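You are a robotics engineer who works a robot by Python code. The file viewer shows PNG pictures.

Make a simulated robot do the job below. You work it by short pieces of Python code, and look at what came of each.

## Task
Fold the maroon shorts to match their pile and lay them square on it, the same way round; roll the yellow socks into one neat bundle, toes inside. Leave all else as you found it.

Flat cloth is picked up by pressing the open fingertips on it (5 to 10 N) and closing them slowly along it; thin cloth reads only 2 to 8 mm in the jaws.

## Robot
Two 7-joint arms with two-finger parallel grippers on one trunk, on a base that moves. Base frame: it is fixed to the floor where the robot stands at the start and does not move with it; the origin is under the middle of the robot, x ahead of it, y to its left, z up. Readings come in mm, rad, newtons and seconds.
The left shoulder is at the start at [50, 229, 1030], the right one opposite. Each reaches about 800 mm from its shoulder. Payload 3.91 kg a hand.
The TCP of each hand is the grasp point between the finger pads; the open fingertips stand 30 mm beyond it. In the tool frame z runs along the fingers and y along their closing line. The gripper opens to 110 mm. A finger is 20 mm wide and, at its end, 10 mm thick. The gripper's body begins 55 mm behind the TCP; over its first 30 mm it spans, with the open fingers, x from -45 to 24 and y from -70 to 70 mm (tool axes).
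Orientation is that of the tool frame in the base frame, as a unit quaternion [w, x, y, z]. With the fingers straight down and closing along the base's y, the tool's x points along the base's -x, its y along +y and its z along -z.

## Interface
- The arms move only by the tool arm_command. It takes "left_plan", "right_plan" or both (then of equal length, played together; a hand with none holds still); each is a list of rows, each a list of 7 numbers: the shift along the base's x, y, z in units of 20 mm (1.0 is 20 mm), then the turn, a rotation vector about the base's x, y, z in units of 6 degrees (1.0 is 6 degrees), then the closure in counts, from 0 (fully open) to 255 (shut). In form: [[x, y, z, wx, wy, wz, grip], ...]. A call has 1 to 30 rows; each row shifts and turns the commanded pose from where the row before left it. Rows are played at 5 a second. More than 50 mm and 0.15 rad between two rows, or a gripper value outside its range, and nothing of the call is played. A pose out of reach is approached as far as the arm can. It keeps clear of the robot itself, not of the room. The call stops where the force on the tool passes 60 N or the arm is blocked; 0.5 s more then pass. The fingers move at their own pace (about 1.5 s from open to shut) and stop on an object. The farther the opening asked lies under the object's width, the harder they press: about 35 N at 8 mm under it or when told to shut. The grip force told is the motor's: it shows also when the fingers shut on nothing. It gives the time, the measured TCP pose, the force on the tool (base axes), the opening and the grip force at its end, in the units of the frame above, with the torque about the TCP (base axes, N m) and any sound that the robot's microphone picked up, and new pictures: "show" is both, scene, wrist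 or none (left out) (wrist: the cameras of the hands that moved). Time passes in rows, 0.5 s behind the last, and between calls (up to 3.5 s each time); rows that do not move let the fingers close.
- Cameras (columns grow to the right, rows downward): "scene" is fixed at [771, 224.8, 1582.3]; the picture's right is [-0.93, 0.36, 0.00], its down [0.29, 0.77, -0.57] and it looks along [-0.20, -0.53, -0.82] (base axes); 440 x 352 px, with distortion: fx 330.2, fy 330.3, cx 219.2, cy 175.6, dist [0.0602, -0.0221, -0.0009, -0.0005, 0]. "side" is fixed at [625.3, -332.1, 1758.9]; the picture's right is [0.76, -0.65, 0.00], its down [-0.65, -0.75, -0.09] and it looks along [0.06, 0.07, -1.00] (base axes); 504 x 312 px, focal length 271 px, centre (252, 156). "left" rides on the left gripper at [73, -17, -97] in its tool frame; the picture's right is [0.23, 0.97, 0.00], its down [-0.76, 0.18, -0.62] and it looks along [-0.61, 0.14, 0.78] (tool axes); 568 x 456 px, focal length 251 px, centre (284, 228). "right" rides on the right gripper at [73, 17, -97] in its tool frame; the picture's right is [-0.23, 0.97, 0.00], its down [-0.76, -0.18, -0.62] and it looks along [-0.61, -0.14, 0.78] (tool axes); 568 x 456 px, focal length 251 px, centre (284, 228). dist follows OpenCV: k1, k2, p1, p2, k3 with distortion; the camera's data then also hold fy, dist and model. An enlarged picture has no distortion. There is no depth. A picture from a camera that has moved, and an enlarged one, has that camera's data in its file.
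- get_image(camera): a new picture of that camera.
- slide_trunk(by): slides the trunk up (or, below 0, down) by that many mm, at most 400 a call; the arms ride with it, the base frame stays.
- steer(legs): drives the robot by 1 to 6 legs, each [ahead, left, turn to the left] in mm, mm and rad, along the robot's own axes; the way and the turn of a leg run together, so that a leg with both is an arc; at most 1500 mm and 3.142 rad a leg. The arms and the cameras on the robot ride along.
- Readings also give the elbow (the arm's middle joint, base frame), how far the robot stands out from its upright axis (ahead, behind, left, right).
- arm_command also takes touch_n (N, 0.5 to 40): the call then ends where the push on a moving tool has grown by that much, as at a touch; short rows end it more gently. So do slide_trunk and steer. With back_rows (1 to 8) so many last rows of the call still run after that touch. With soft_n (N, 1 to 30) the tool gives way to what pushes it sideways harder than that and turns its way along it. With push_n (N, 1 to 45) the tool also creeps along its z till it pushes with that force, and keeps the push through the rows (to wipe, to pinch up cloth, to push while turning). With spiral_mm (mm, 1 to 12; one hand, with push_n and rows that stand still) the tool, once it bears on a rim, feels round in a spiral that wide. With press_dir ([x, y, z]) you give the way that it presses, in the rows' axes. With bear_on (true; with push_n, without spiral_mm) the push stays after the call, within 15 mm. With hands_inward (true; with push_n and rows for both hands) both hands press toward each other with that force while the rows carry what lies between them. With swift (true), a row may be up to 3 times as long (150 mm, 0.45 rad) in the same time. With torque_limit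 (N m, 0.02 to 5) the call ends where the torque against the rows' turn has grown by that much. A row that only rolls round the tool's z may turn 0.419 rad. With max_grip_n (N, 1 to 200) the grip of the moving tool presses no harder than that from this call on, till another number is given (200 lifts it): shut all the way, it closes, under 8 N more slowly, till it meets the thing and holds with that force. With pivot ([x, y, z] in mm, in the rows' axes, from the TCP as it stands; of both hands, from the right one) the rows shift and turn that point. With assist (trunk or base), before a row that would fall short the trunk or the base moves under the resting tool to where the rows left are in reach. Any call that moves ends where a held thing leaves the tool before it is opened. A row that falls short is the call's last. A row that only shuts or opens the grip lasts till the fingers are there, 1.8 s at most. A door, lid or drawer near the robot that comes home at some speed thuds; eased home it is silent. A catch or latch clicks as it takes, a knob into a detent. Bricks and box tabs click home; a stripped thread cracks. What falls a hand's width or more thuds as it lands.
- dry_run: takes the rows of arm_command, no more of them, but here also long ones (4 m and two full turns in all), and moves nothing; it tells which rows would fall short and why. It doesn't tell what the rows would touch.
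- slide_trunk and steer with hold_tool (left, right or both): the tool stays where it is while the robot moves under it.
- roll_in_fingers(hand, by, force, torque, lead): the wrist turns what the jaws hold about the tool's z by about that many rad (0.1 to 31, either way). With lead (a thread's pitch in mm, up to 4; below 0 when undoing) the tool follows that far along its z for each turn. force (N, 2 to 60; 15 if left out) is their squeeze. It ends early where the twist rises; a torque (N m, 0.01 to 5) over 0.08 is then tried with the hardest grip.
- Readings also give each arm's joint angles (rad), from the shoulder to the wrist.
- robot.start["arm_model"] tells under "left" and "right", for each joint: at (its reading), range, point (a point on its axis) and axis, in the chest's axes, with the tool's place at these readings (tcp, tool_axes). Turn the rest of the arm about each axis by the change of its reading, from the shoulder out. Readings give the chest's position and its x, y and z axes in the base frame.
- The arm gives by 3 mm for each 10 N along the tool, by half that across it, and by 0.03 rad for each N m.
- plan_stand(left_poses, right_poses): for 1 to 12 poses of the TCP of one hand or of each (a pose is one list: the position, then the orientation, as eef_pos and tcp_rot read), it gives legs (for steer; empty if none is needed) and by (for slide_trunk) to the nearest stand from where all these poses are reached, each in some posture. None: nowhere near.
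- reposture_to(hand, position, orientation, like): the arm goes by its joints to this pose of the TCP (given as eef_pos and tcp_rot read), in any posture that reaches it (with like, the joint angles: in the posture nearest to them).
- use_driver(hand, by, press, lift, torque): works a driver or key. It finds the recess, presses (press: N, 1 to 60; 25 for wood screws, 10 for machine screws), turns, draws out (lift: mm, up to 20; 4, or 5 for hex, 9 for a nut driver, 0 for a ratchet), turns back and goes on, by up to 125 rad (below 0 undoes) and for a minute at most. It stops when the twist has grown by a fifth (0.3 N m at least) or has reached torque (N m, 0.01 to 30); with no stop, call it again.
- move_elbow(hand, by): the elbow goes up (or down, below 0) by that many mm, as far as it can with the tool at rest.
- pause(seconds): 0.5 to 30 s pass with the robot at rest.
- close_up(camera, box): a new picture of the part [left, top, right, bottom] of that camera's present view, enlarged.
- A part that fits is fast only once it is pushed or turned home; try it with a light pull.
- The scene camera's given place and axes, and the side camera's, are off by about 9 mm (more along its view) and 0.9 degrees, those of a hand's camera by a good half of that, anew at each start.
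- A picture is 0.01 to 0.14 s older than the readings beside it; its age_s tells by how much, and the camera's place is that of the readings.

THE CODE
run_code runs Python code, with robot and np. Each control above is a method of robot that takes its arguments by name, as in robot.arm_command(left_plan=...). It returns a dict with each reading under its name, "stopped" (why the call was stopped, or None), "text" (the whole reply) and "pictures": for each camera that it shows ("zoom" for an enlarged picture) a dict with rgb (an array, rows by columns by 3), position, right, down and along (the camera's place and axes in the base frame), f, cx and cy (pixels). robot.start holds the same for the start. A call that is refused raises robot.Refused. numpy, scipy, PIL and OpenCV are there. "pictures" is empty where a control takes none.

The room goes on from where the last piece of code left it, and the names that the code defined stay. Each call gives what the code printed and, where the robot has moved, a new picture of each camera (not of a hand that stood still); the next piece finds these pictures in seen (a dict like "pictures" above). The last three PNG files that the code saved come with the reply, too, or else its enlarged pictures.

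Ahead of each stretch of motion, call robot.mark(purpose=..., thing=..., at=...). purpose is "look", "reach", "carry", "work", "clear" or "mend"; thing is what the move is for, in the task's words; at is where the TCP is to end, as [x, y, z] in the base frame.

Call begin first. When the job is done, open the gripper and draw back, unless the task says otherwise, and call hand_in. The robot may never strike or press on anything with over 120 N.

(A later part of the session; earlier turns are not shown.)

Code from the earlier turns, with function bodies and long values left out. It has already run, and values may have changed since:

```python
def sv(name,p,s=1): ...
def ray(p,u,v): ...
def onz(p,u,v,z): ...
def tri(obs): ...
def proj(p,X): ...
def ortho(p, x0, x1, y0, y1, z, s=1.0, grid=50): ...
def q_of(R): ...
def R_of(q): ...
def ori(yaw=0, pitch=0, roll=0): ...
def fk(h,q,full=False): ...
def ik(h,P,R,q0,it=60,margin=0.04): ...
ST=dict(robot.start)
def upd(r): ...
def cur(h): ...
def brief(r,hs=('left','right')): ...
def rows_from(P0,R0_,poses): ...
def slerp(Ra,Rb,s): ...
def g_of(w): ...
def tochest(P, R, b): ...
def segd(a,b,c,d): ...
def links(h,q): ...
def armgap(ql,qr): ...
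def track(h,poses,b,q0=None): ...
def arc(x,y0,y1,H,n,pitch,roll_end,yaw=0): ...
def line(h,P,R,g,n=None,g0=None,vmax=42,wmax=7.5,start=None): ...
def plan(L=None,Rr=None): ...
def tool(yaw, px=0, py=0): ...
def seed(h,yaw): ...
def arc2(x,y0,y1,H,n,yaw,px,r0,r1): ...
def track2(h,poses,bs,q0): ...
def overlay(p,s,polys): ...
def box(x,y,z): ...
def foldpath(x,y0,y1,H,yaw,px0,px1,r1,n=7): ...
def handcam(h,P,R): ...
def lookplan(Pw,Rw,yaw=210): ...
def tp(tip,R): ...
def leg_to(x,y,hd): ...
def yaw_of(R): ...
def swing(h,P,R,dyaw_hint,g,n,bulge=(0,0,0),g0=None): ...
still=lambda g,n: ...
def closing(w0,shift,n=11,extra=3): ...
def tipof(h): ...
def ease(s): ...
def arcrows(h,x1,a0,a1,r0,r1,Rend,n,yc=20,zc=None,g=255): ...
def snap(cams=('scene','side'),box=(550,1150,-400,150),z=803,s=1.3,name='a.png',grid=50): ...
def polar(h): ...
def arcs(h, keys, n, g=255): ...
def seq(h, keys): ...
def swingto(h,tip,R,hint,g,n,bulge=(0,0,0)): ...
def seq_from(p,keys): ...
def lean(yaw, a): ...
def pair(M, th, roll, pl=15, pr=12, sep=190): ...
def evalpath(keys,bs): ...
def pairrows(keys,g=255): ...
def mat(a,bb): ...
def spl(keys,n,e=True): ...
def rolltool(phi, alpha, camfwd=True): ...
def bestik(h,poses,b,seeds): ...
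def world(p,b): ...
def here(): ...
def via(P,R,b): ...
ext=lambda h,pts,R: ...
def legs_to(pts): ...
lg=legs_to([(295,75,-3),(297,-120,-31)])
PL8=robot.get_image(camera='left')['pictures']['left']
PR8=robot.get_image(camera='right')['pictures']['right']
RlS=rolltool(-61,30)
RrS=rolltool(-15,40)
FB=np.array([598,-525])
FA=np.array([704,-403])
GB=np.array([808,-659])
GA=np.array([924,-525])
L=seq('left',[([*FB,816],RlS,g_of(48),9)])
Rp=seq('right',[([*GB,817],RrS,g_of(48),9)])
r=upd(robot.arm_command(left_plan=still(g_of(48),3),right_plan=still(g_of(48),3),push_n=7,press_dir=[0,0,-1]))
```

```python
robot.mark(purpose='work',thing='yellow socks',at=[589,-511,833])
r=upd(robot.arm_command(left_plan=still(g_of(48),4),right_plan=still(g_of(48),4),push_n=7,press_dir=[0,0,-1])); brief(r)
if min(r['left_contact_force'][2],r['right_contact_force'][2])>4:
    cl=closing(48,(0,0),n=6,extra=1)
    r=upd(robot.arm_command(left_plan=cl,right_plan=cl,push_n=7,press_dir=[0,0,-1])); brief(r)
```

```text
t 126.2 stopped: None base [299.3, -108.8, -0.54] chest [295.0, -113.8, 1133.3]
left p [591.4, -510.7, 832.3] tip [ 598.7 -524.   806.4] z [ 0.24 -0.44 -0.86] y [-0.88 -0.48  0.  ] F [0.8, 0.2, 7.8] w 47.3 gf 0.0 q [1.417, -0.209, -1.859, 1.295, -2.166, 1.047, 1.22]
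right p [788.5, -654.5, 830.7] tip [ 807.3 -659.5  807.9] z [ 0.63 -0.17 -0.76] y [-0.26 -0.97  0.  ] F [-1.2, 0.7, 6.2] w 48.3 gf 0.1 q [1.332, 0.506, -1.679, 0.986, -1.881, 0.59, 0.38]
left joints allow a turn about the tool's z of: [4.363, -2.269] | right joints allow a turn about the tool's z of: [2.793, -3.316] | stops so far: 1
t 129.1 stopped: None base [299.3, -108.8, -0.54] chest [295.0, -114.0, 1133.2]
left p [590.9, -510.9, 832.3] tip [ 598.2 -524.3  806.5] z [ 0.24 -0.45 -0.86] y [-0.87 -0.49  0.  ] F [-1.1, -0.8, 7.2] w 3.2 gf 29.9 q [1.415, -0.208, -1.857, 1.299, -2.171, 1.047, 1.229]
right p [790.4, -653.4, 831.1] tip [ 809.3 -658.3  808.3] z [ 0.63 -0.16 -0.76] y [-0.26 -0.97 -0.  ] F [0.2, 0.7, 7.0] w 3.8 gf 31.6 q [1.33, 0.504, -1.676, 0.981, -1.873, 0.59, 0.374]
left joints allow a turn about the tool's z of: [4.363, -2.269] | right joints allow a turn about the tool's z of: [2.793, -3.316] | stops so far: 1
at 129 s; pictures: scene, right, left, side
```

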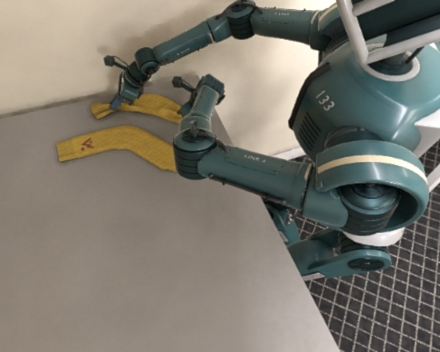

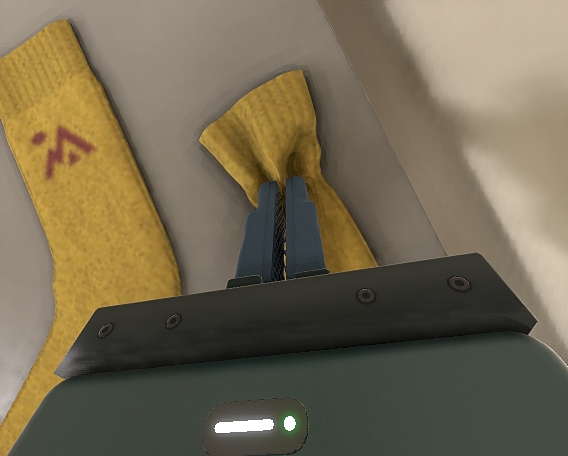

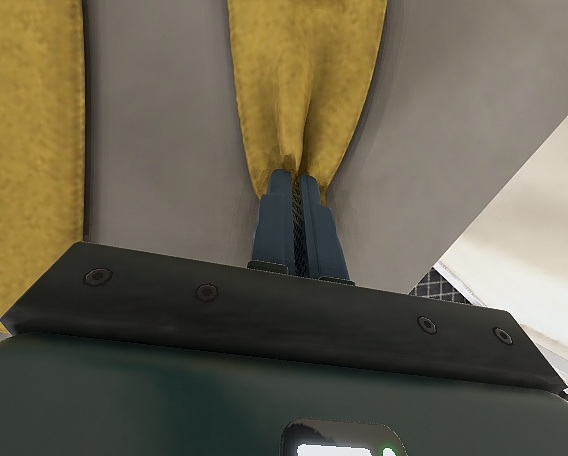

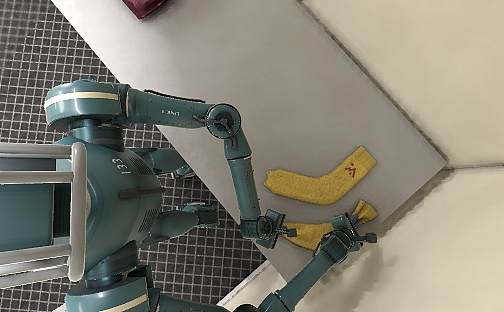

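```python
tl=tipof('left');tr=tipof('right')
L=seq('left',[([tl[0]+12,tl[1]+20,872],rolltool(-60,22),255,7)]); Rp=seq('right',[([tr[0]+20,tr[1]+18,874],rolltool(-14,48),255,7)])
robot.mark(purpose='carry',thing='yellow socks',at=L[-1][0].round().tolist())
r=upd(robot.arm_command(**plan(L,Rp))); brief(r)
b=robot.close_up(camera='scene',box=[50,60,230,190])['pictures']['zoom']; sv('a.png',b,2.5)
c=robot.close_up(camera='side',box=[255,135,400,265])['pictures']['zoom']; sv('b.png',c,2.5)
```

```text
t 130.8 stopped: None base [299.3, -108.8, -0.54] chest [296.8, -113.8, 1134.2]
left p [603.8, -493.7, 897.0] tip [ 609.4 -503.3  869.1] z [ 0.19 -0.32 -0.93] y [-0.87 -0.5  -0.  ] F [-0.1, -0.7, 0.2] w 3.2 gf 30.0 q [1.532, -0.159, -1.723, 1.325, -1.906, 1.222, 1.061]
right p [807.4, -633.4, 888.3] tip [ 828.8 -639.   868.1] z [ 0.71 -0.19 -0.67] y [-0.24 -0.97  0.01] F [0.0, 0.2, 0.1] w 3.7 gf 31.7 q [1.396, 0.553, -1.655, 1.154, -2.077, 0.592, 0.586]
left joints allow a turn about the tool's z of: [4.014, -2.443] | right joints allow a turn about the tool's z of: [2.967, -4.014] | stops so far: 1
at 131 s; pictures: scene, right, left, side, a.png, b.png
```

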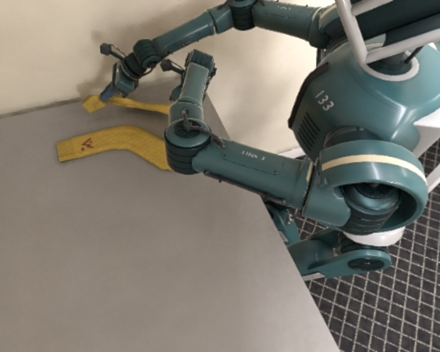

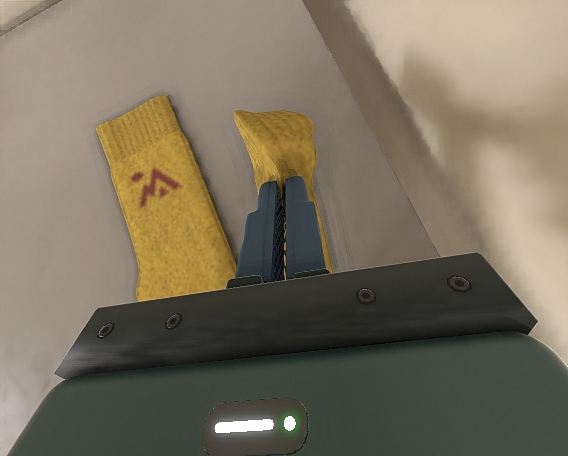

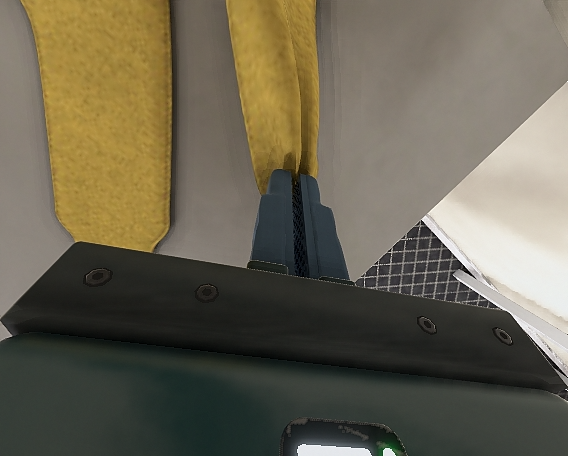

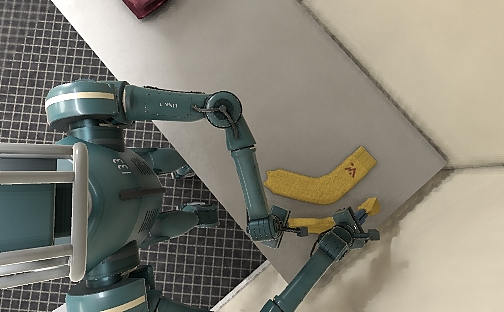

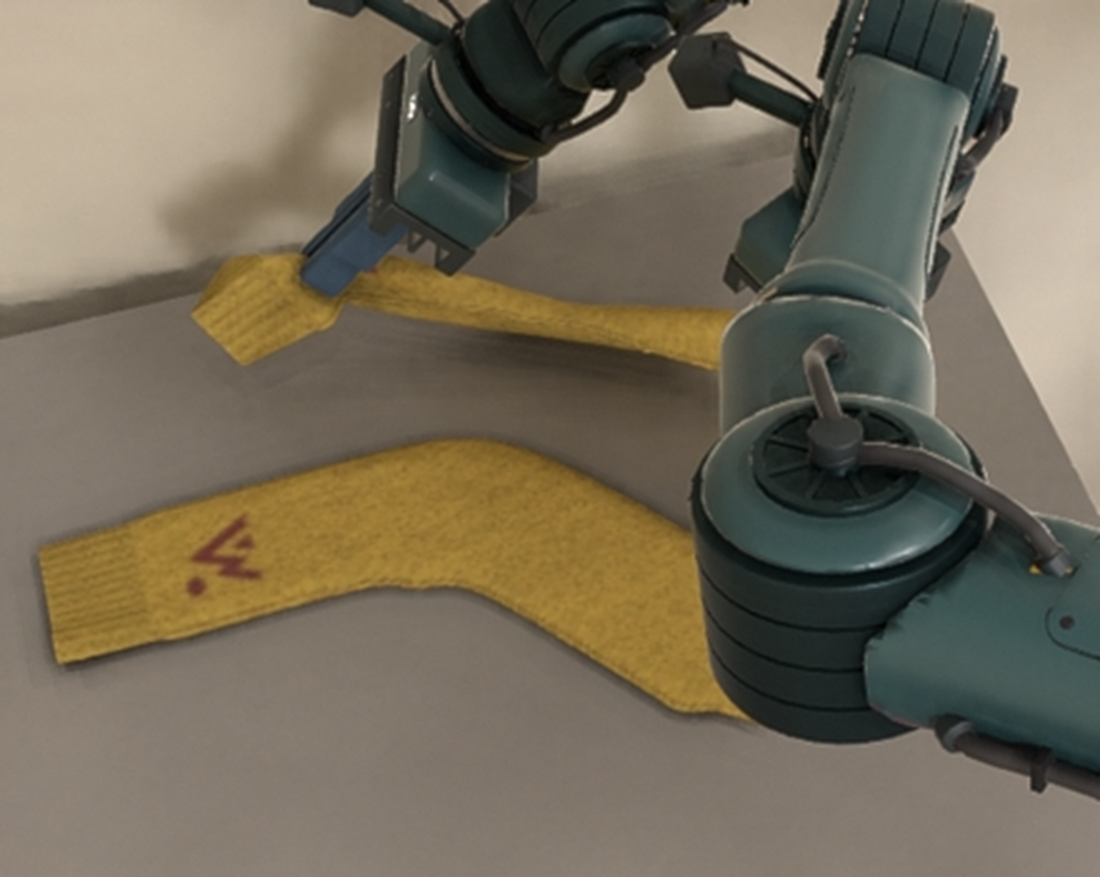

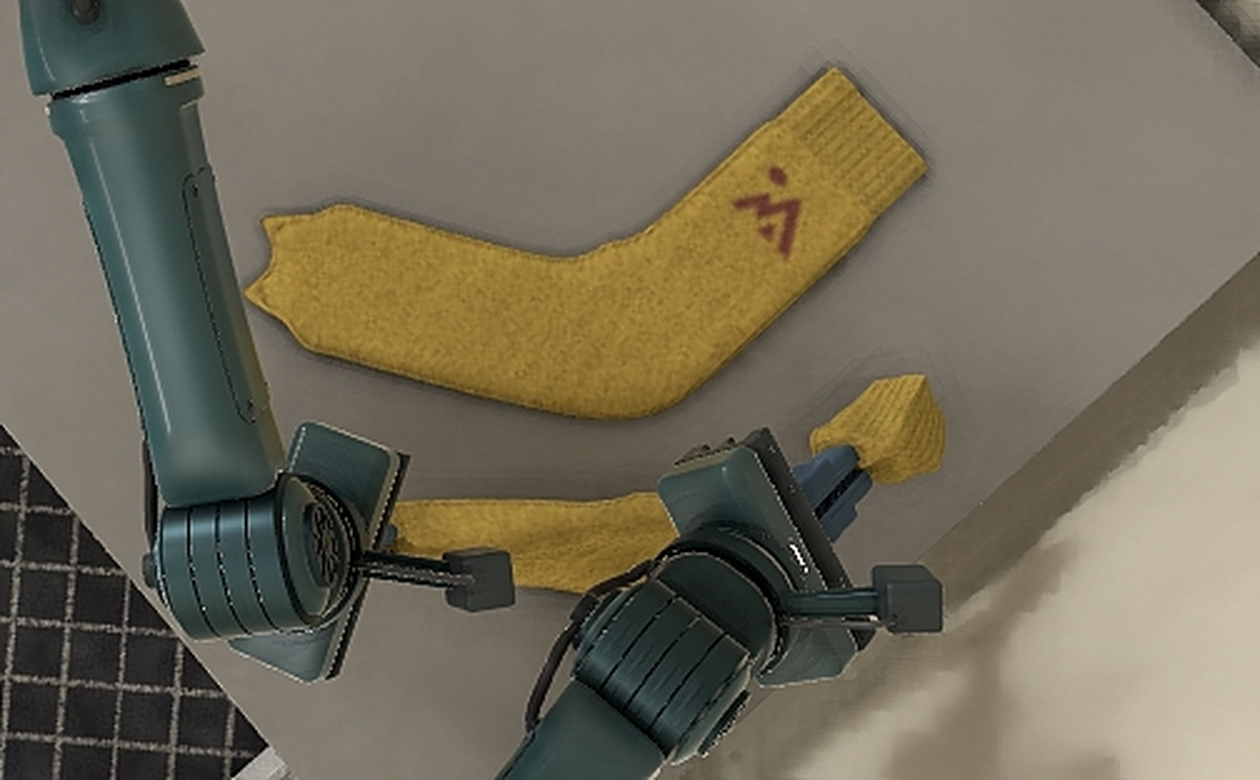

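```python
ch=(GA-FA)/np.linalg.norm(GA-FA); nn=np.array([-ch[1],ch[0]]); print(ch,nn)
def spl_poses(h,keys,n,g):
    # keys: x,y,z,phi,alpha
    return [tp(k[:3],rolltool(k[3],k[4]))+(g,) for k in spl(keys,n)]
kl=[[*tipof('left'),-60,22]];kr=[[*tipof('right'),-14,48]]
for off,z,sp,al,ar in((-105,905,4,20,50),(-72,875,10,20,50),(-36,842,12,23,48),(-10,820,6,27,44),(0,810,0,30,41)):
    kl.append([*(FA+nn*off-ch*sp),z,-57,al]); kr.append([*(GA+nn*off+ch*sp),z+2,-11,ar])
L=spl_poses('left',kl,16,255);Rp=spl_poses('right',kr,16,255)
d=robot.dry_run(**plan(L,Rp))['text']; print(d)
if 'every row' in d:
    robot.mark(purpose='carry',thing='yellow socks',at=L[-1][0].round().tolist())
    r=upd(robot.arm_command(**plan(L,Rp))); brief(r)
    snap(box=(600,1060,-660,-280),z=805,s=1.9)
```

```text
[ 0.87 -0.48] [0.48 0.87]
every row is in reach
t 135.1 stopped: None base [299.3, -108.8, -0.54] chest [296.7, -113.8, 1133.7]
left p [694.0, -391.7, 836.3] tip [ 701.9 -404.2  810.2] z [ 0.26 -0.42 -0.87] y [-0.84 -0.54  0.  ] F [0.9, 0.3, 1.2] w 3.2 gf 29.7 q [1.454, 0.265, -1.855, 1.693, -2.231, 1.038, 1.218]
right p [903.2, -523.4, 836.0] tip [ 922.6 -527.1  813.4] z [ 0.65 -0.12 -0.75] y [-0.19 -0.98 -0.  ] F [-0.2, -0.3, -0.4] w 3.7 gf 31.2 q [1.309, -0.024, -1.587, 0.454, -1.838, 0.625, 0.236]
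left joints allow a turn about the tool's z of: [4.712, -2.443] | right joints allow a turn about the tool's z of: [2.793, -3.142] | stops so far: 1
at 135 s; pictures: scene, right, left, side, a.png
```

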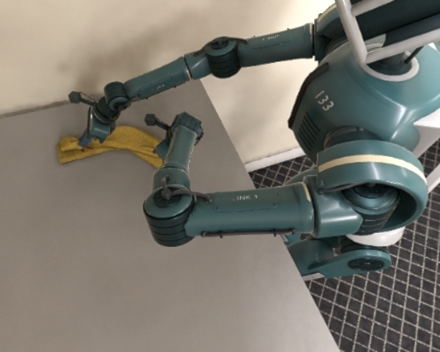

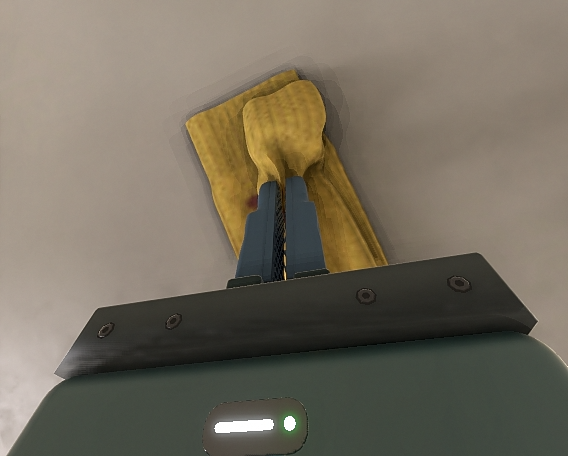

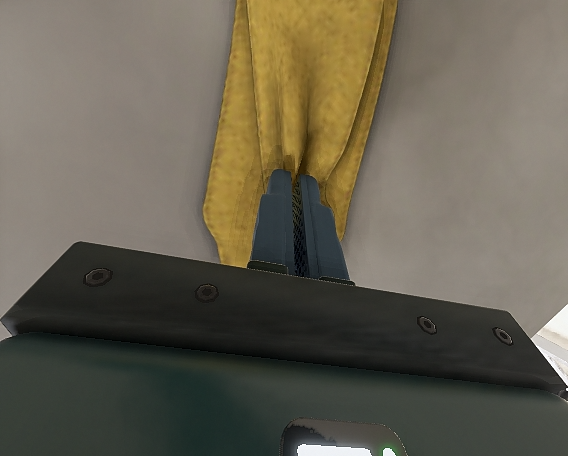

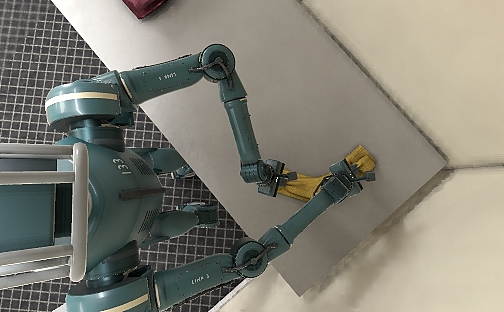

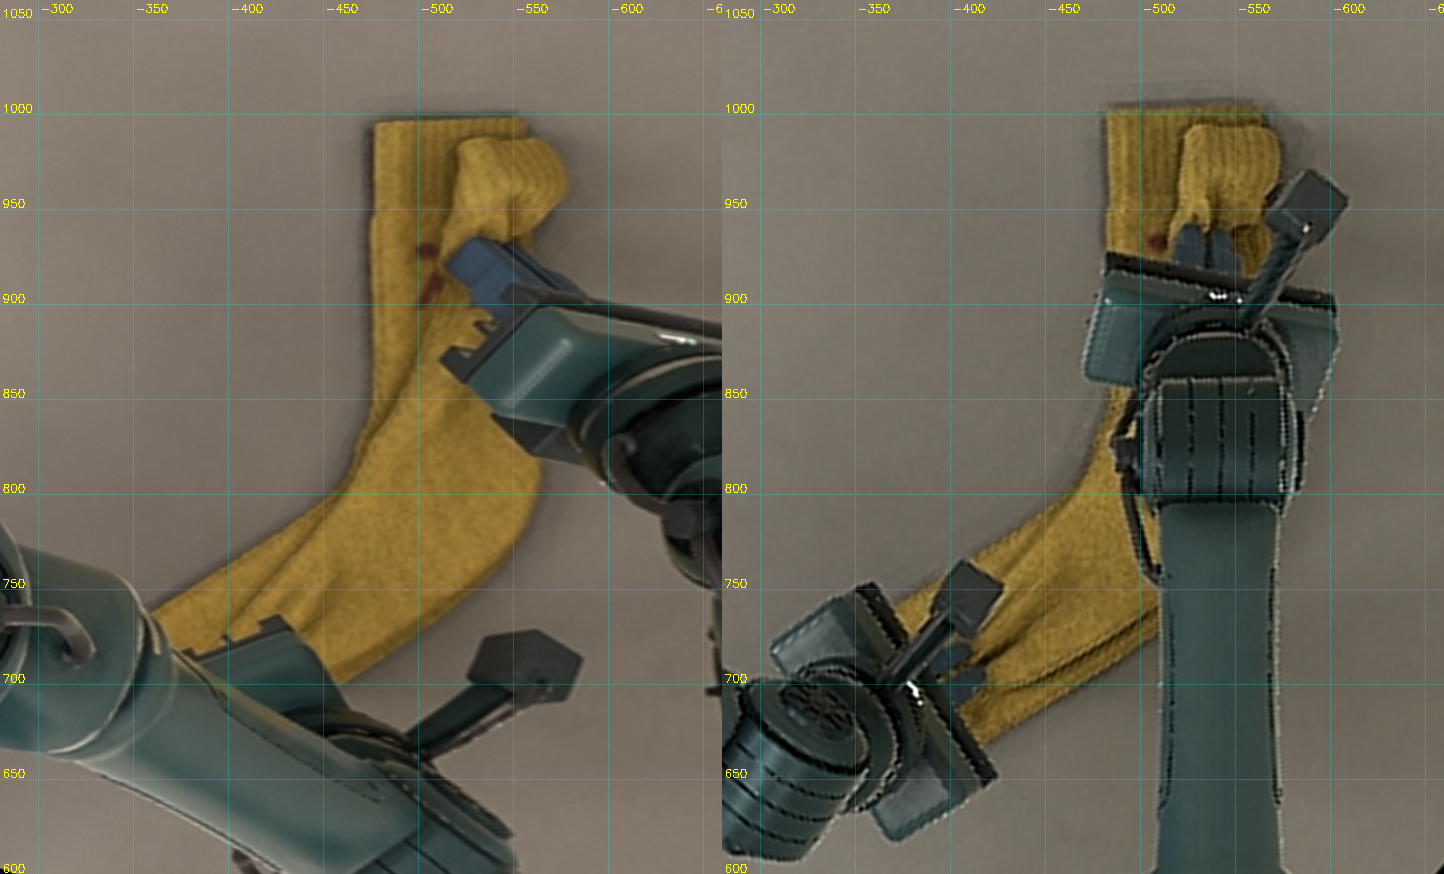

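```python
a=robot.close_up(camera='right',box=[170,50,400,235])['pictures']['zoom']; sv('a.png',a,2)
b=robot.close_up(camera='scene',box=[50,115,125,175])['pictures']['zoom']; sv('b.png',b,2.2)
c=robot.close_up(camera='left',box=[180,100,380,280])['pictures']['zoom']; sv('c.png',c,1.8)
```

```text
at 135 s; pictures: a.png, b.png, c.png
```

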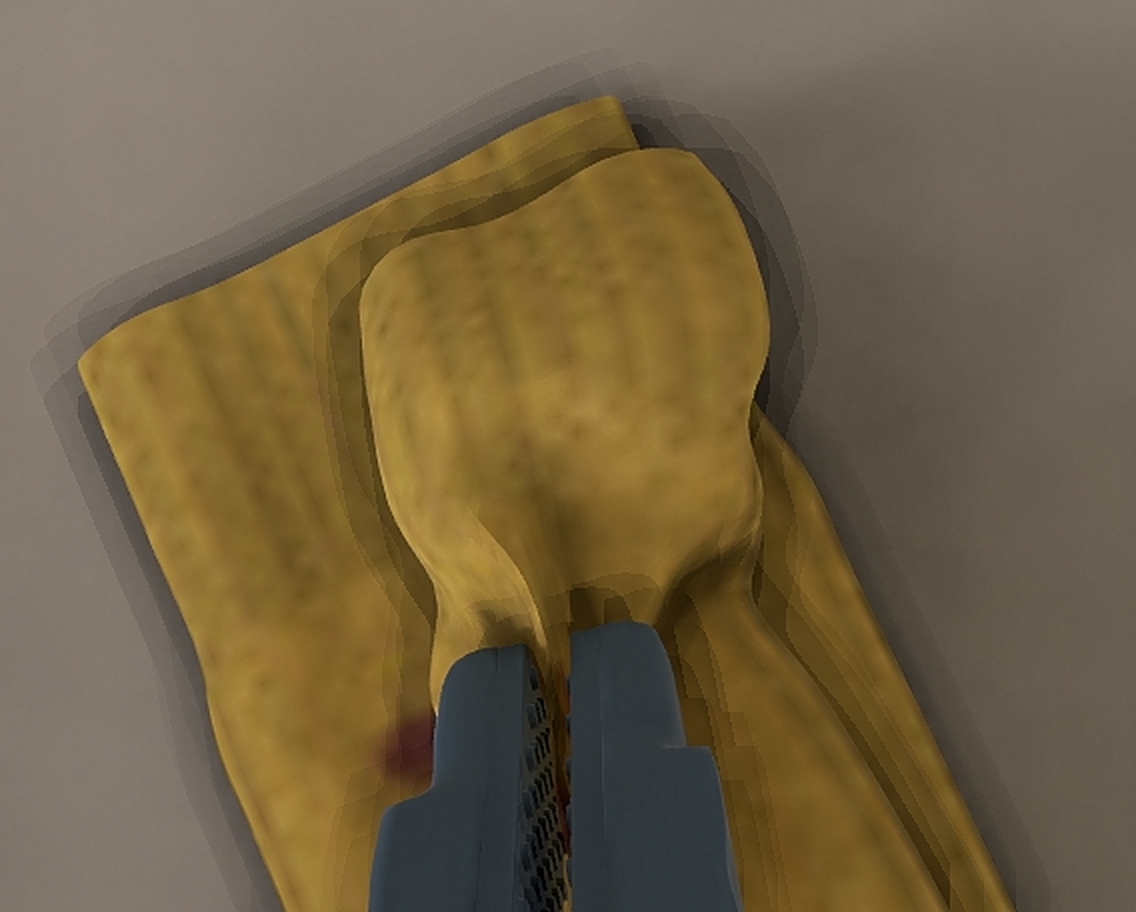

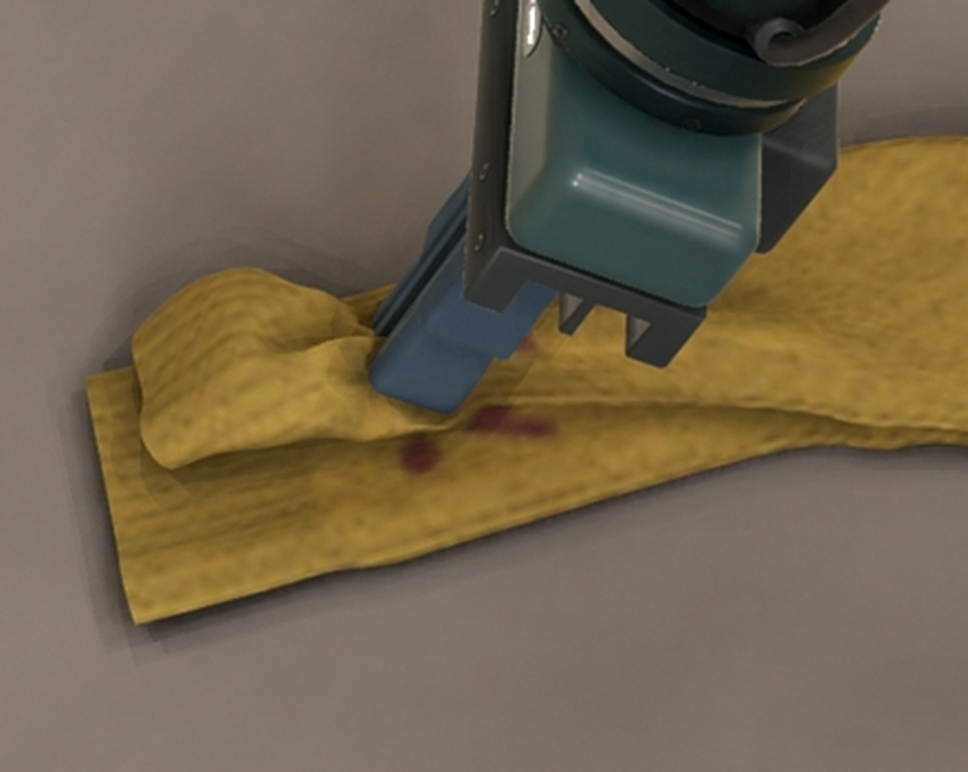

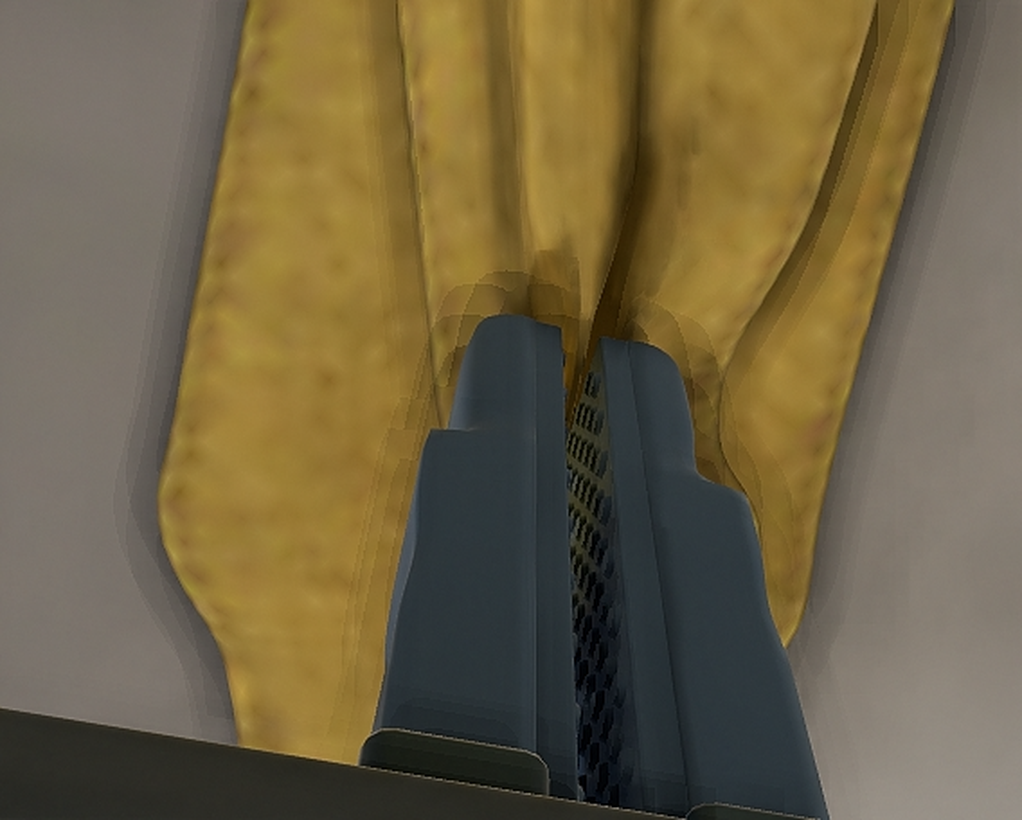

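```python
Rl=rolltool(-57,30); Rr2=rolltool(2,44)
pl=FA+np.array([3,3])
L=seq('left',[([*pl,818],Rl,255,4),([*pl,811],Rl,255,4),([*pl,810],Rl,g_of(25),2),([*pl,810],Rl,g_of(50),3),([*pl,811],Rl,g_of(54),1),([pl[0]-15,pl[1]+35,900],Rl,g_of(54),6)])
Rp=seq('right',[([925,-517,848],rolltool(3,50),255,4),([924,-520,815],Rr2,255,4),([924,-520,813],Rr2,g_of(25),2),([924,-520,812.5],Rr2,g_of(50),3),([924,-520,813],Rr2,g_of(54),1),([880,-500,900],Rr2,g_of(54),6)])
d=robot.dry_run(**plan(L,Rp))['text']; print(d)
if 'every row' in d:
    robot.mark(purpose='carry',thing='yellow socks',at=[903,-520,835])
    r=upd(robot.arm_command(**plan(L[:8],Rp[:8])))
    robot.mark(purpose='clear',thing='yellow socks',at=Rp[-1][0].round().tolist())
    r=upd(robot.arm_command(**plan(L[8:],Rp[8:]),show='wrist')); brief(r)
    snap(box=(600,1060,-660,-280),z=805,s=1.9)
```

```text
every row is in reach
t 140.9 stopped: None base [299.3, -108.8, -0.54] chest [296.8, -113.9, 1134.2]
left p [683.5, -354.6, 926.7] tip [ 691.7 -367.2  900.7] z [ 0.27 -0.42 -0.87] y [-0.84 -0.54 -0.  ] F [-0.2, -0.6, 0.4] w 54.2 gf 0.0 q [1.614, 0.394, -1.754, 1.946, -2.094, 1.19, 1.234]
right p [857.3, -500.4, 922.2] tip [ 878.1 -499.5  900.6] z [ 0.69  0.03 -0.72] y [ 0.04 -1.   -0.01] F [-0.5, 0.5, -0.7] w 54.0 gf 0.2 q [1.459, 0.337, -1.627, 1.124, -1.859, 0.698, 0.342]
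left joints allow a turn about the tool's z of: [4.712, -2.618] | right joints allow a turn about the tool's z of: [2.793, -3.316] | stops so far: 1
at 141 s; pictures: scene, right, left, side, a.png
```

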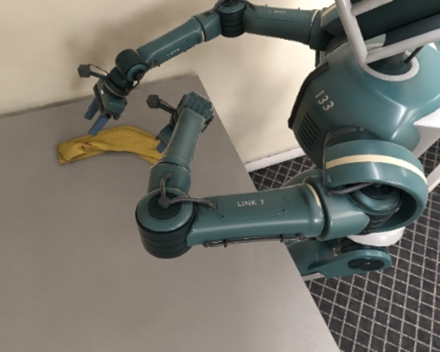

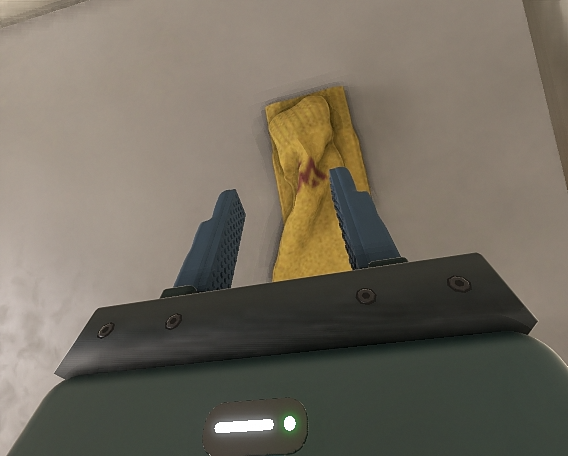

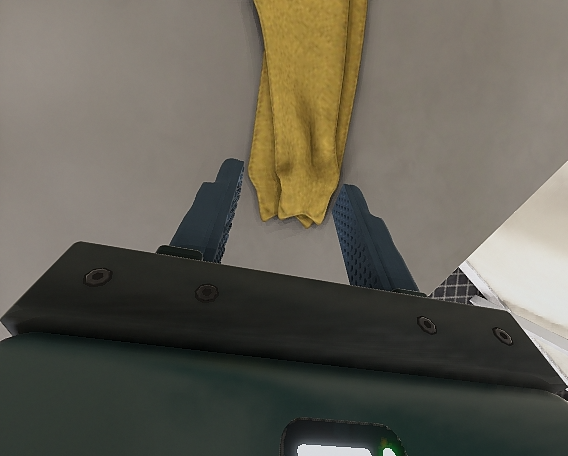

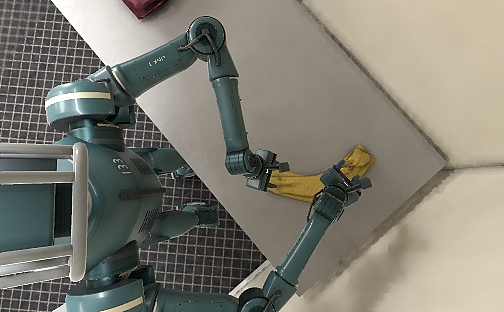

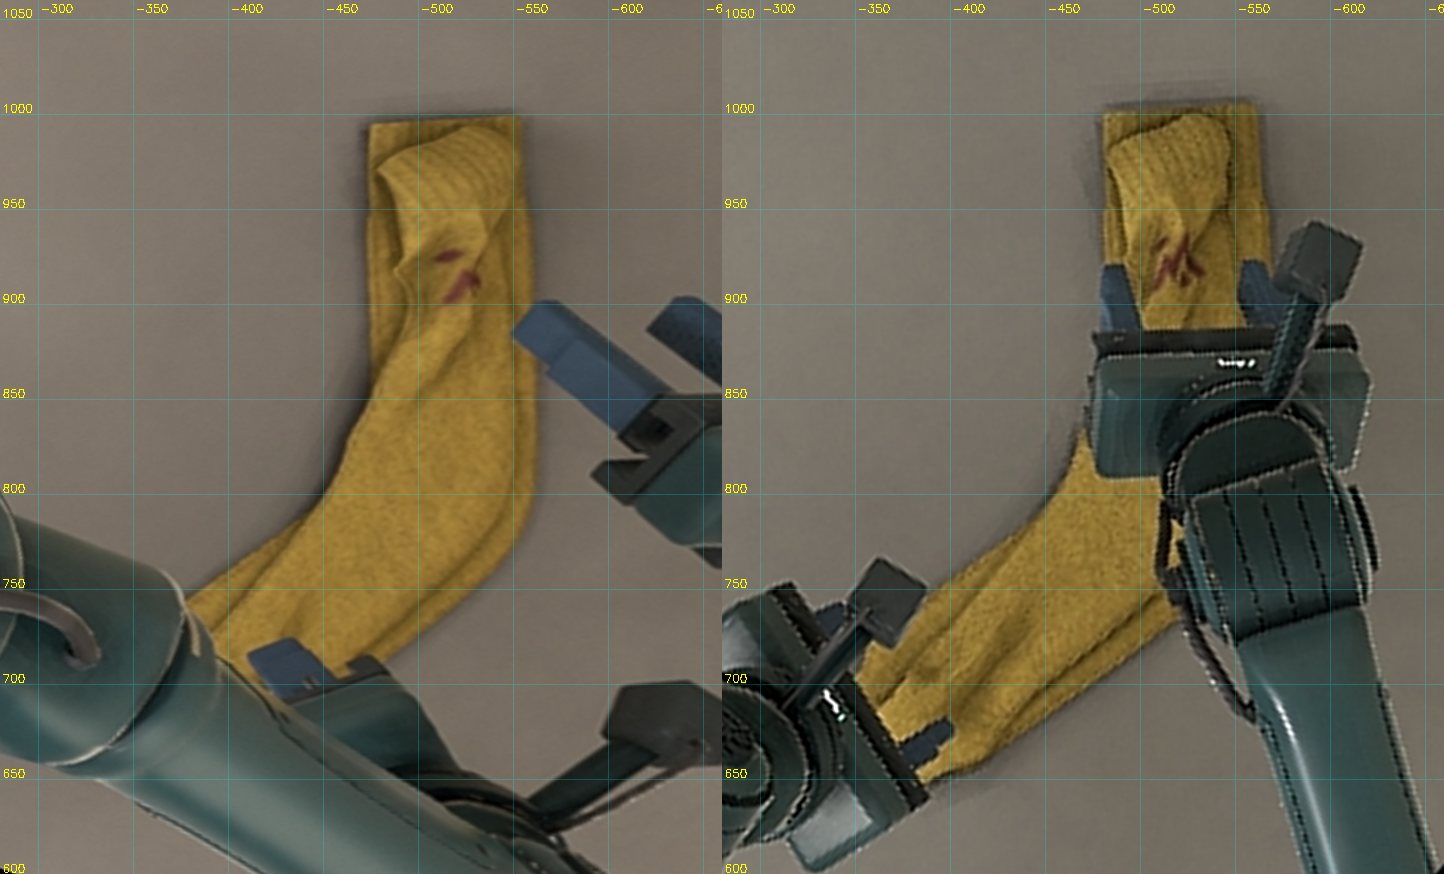

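```python
PL9=seen['left'];PR9=seen['right']
a=robot.close_up(camera='left',box=[200,70,400,240])['pictures']['zoom']; sv('a.png',a,2); ZT1=a
b=robot.close_up(camera='right',box=[220,70,420,290])['pictures']['zoom']; sv('b.png',b,2)
sv('c.png',ortho(a,620,820,-500,-300,806,4,20))
```

```text
at 141 s; pictures: a.png, b.png, c.png
```

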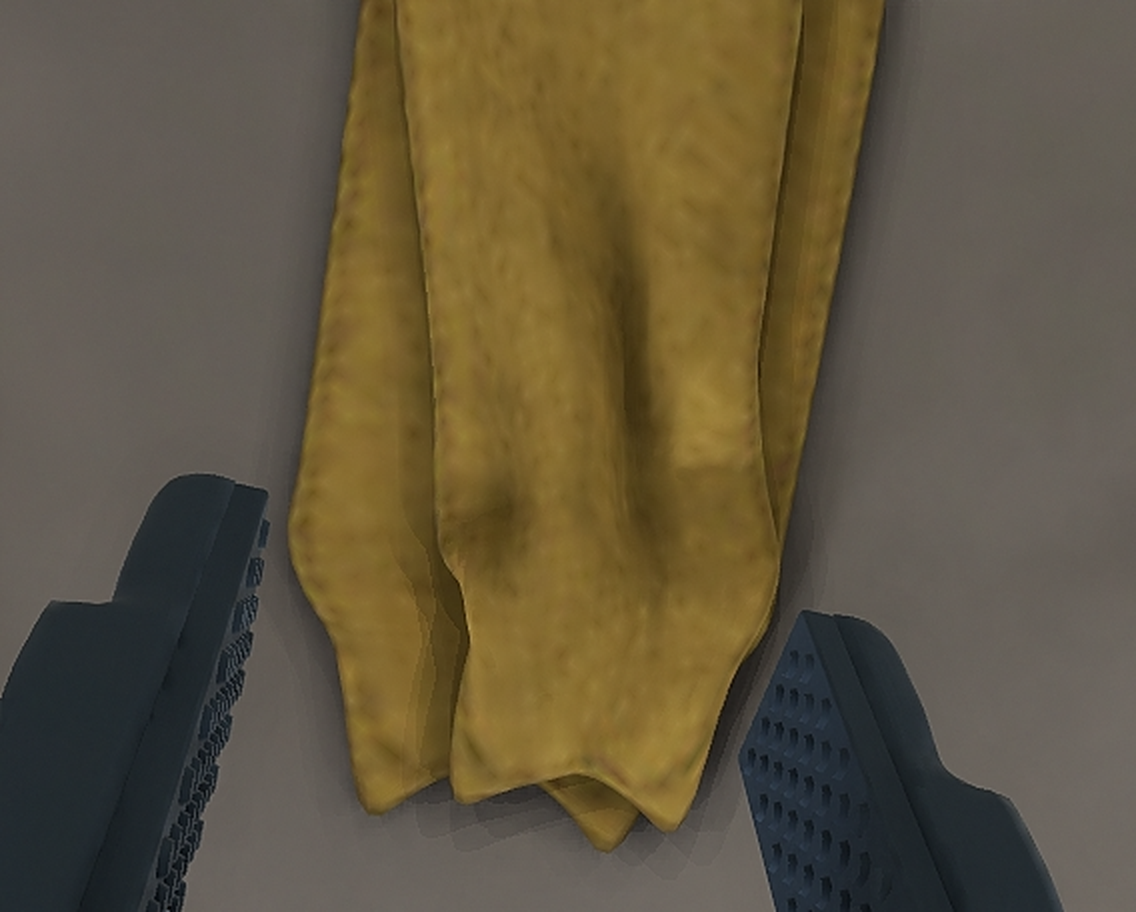

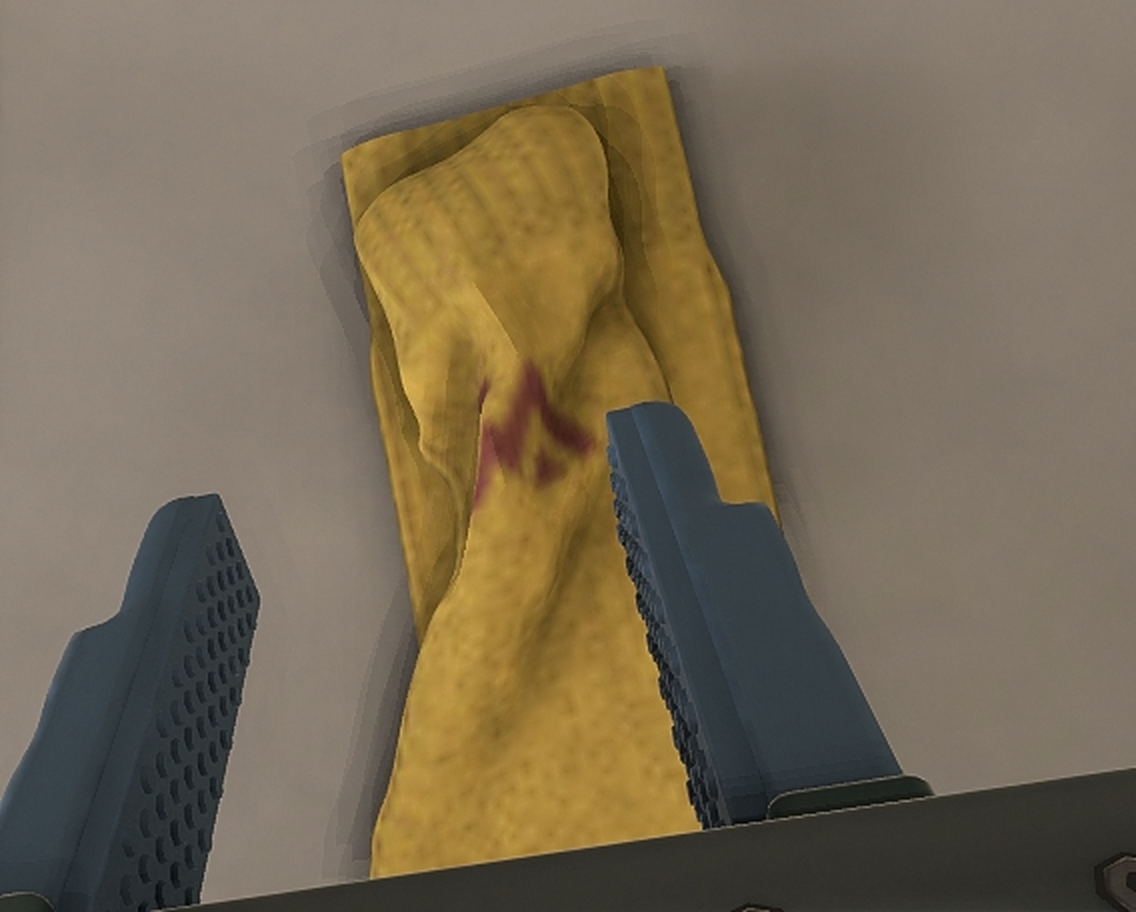

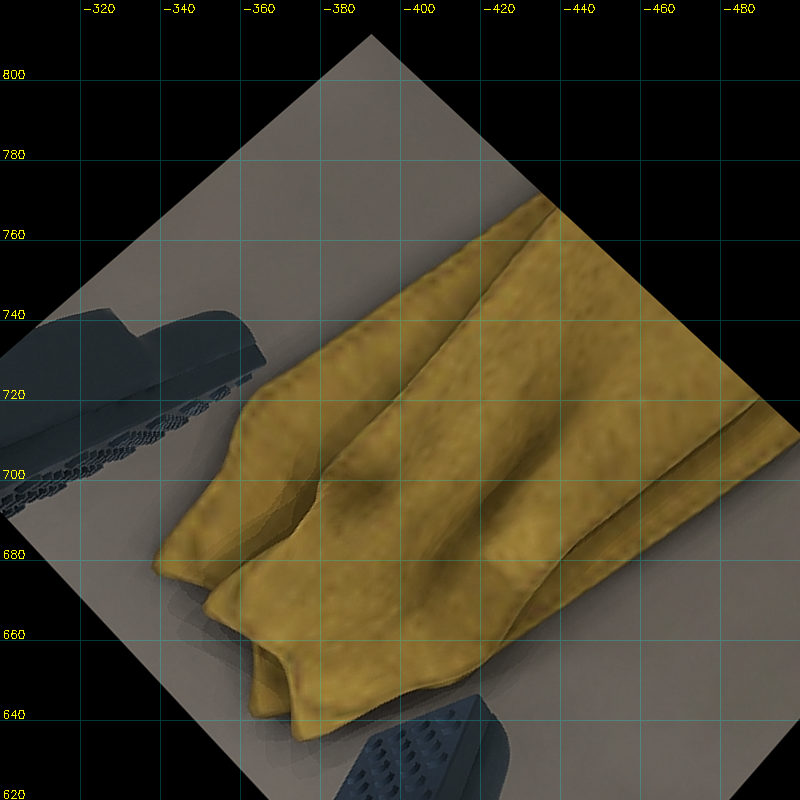

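```python
def cambox(h,P,R,d0=0,d1=32,w=16):
    c=handcam(h,P,R); o=c['position']; pts=[o-c['along']*d+c['right']*a*w+c['down']*b*w for d in(d0,d1) for a,b in((-1,-1),(1,-1),(1,1),(-1,1))]
    return [pts[i] for i in(0,1,2,3,0,4,5,1,5,6,2,6,7,3,7,4)]
def tbox(P,R,x0,x1,y,z0,z1):
    pts=[P+R@np.array([a,b,z]) for z in(z0,z1) for a,b in((x0,-y),(x1,-y),(x1,y),(x0,y))]
    return [pts[i] for i in(0,1,2,3,0,4,5,1,5,6,2,6,7,3,7,4)]
pl_=[]
for h in('left','right'):
    P,R=cur(h); pl_+=[(cambox(h,P,R),(255,0,0)),(tbox(P,R,-45,24,70,-55,-85),(0,255,0))]
b=robot.close_up(camera='scene',box=[70,25,220,150])['pictures']['zoom']; sv('a.png',overlay(b,3,pl_))
c=robot.close_up(camera='side',box=[215,130,385,240])['pictures']['zoom']; sv('b.png',overlay(c,3,pl_))
```

```text
at 141 s; pictures: a.png, b.png
```

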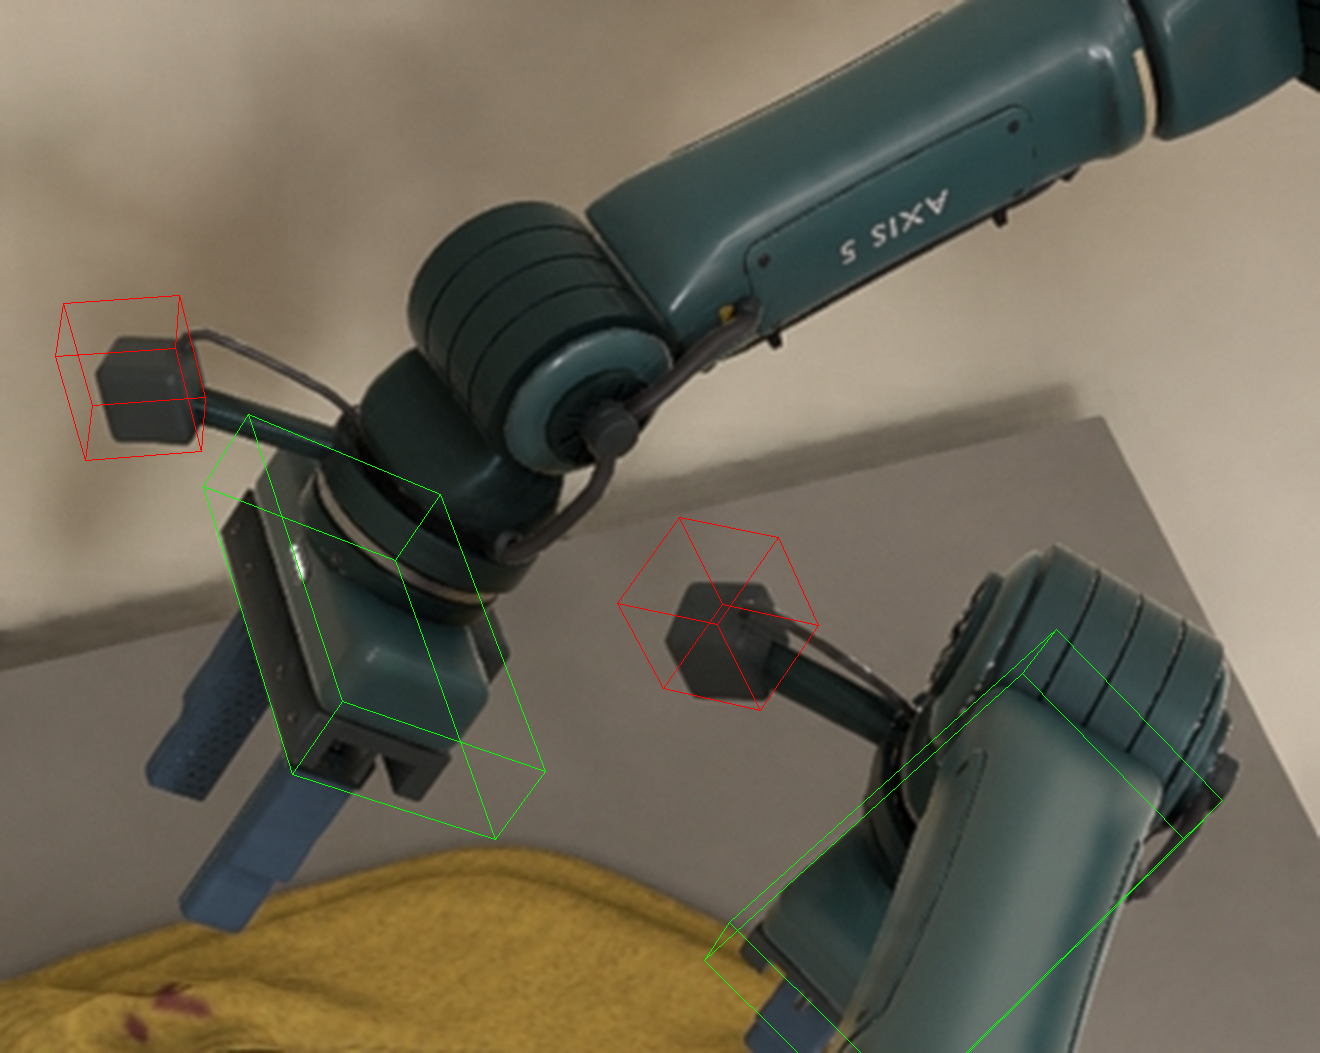

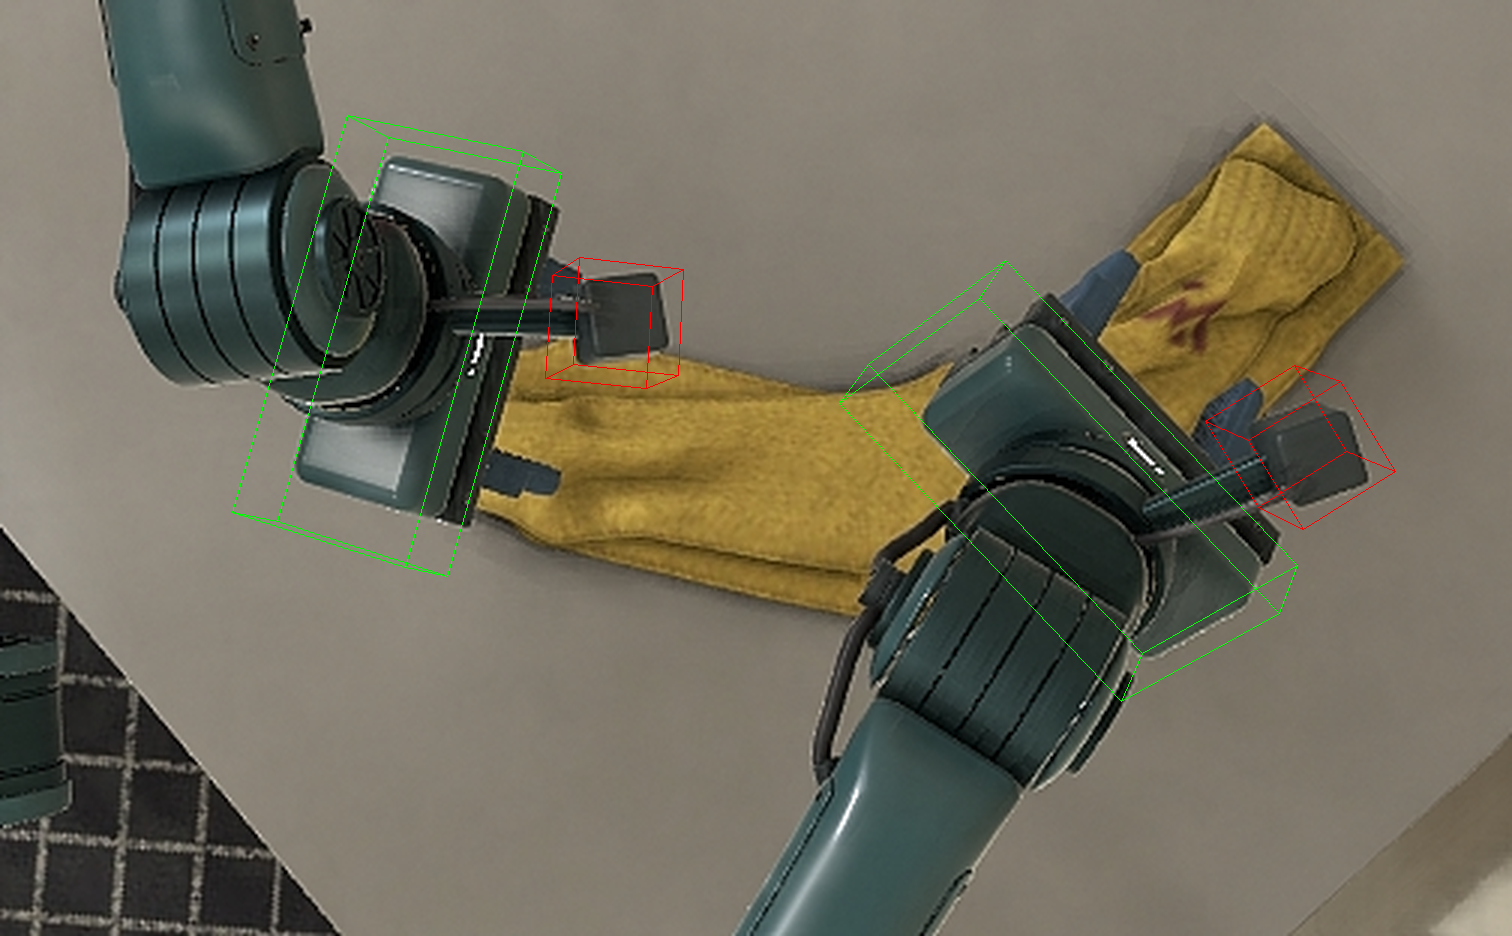

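```python
def clearance(h,P,R):
    pts=cambox(h,P,R,0,28,13)+tbox(P,R,-45,24,70,-55,-100)
    return min(min(p[2] for p in pts),(P-190*R[:,2])[2]-58)-800
robot.mark(purpose='reach',thing='yellow socks',at=[660,-360,830])
r=upd(robot.steer(legs=[leg_to(275,-55,0)])); brief(r)
TOE=np.array([674,-383]); Rt=rolltool(-57,53)
L=swing('left',np.array([660,230,1040]),tool(150,10,0),0,g_of(54),18,bulge=(0,0,20))
Rp=swing('right',*tp([TOE[0]-10,TOE[1]+15,845],Rt),-90,g_of(50),18,bulge=(0,-40,25))
print(robot.dry_run(**plan(L,Rp))['text'], min(clearance('right',p,R) for p,R,g in Rp), clearance('right',*tp([*TOE,809],Rt)))
```

```text
t 143.1 stopped: None base [270.0, -62.4, 0.003] chest [271.8, -60.7, 1134.0]
left p [727.7, -66.1, 926.8] tip [741.2 -72.6 900.8] z [ 0.45 -0.22 -0.87] y [-0.44 -0.9  -0.  ] F [-0.1, -0.1, 0.9] w 54.2 gf 0.1 q [1.613, 0.394, -1.754, 1.946, -2.094, 1.19, 1.234]
right p [951.9, -100.1, 923.5] tip [969.3 -88.6 901.9] z [ 0.58  0.38 -0.72] y [ 0.54 -0.84 -0.01] F [0.2, -0.6, 0.3] w 54.0 gf 0.0 q [1.457, 0.339, -1.627, 1.129, -1.862, 0.698, 0.347]
stops so far: 1
every row is in reach 60.2156790157959 24.2156790157959
at 143 s; pictures: scene, right, left, side
```

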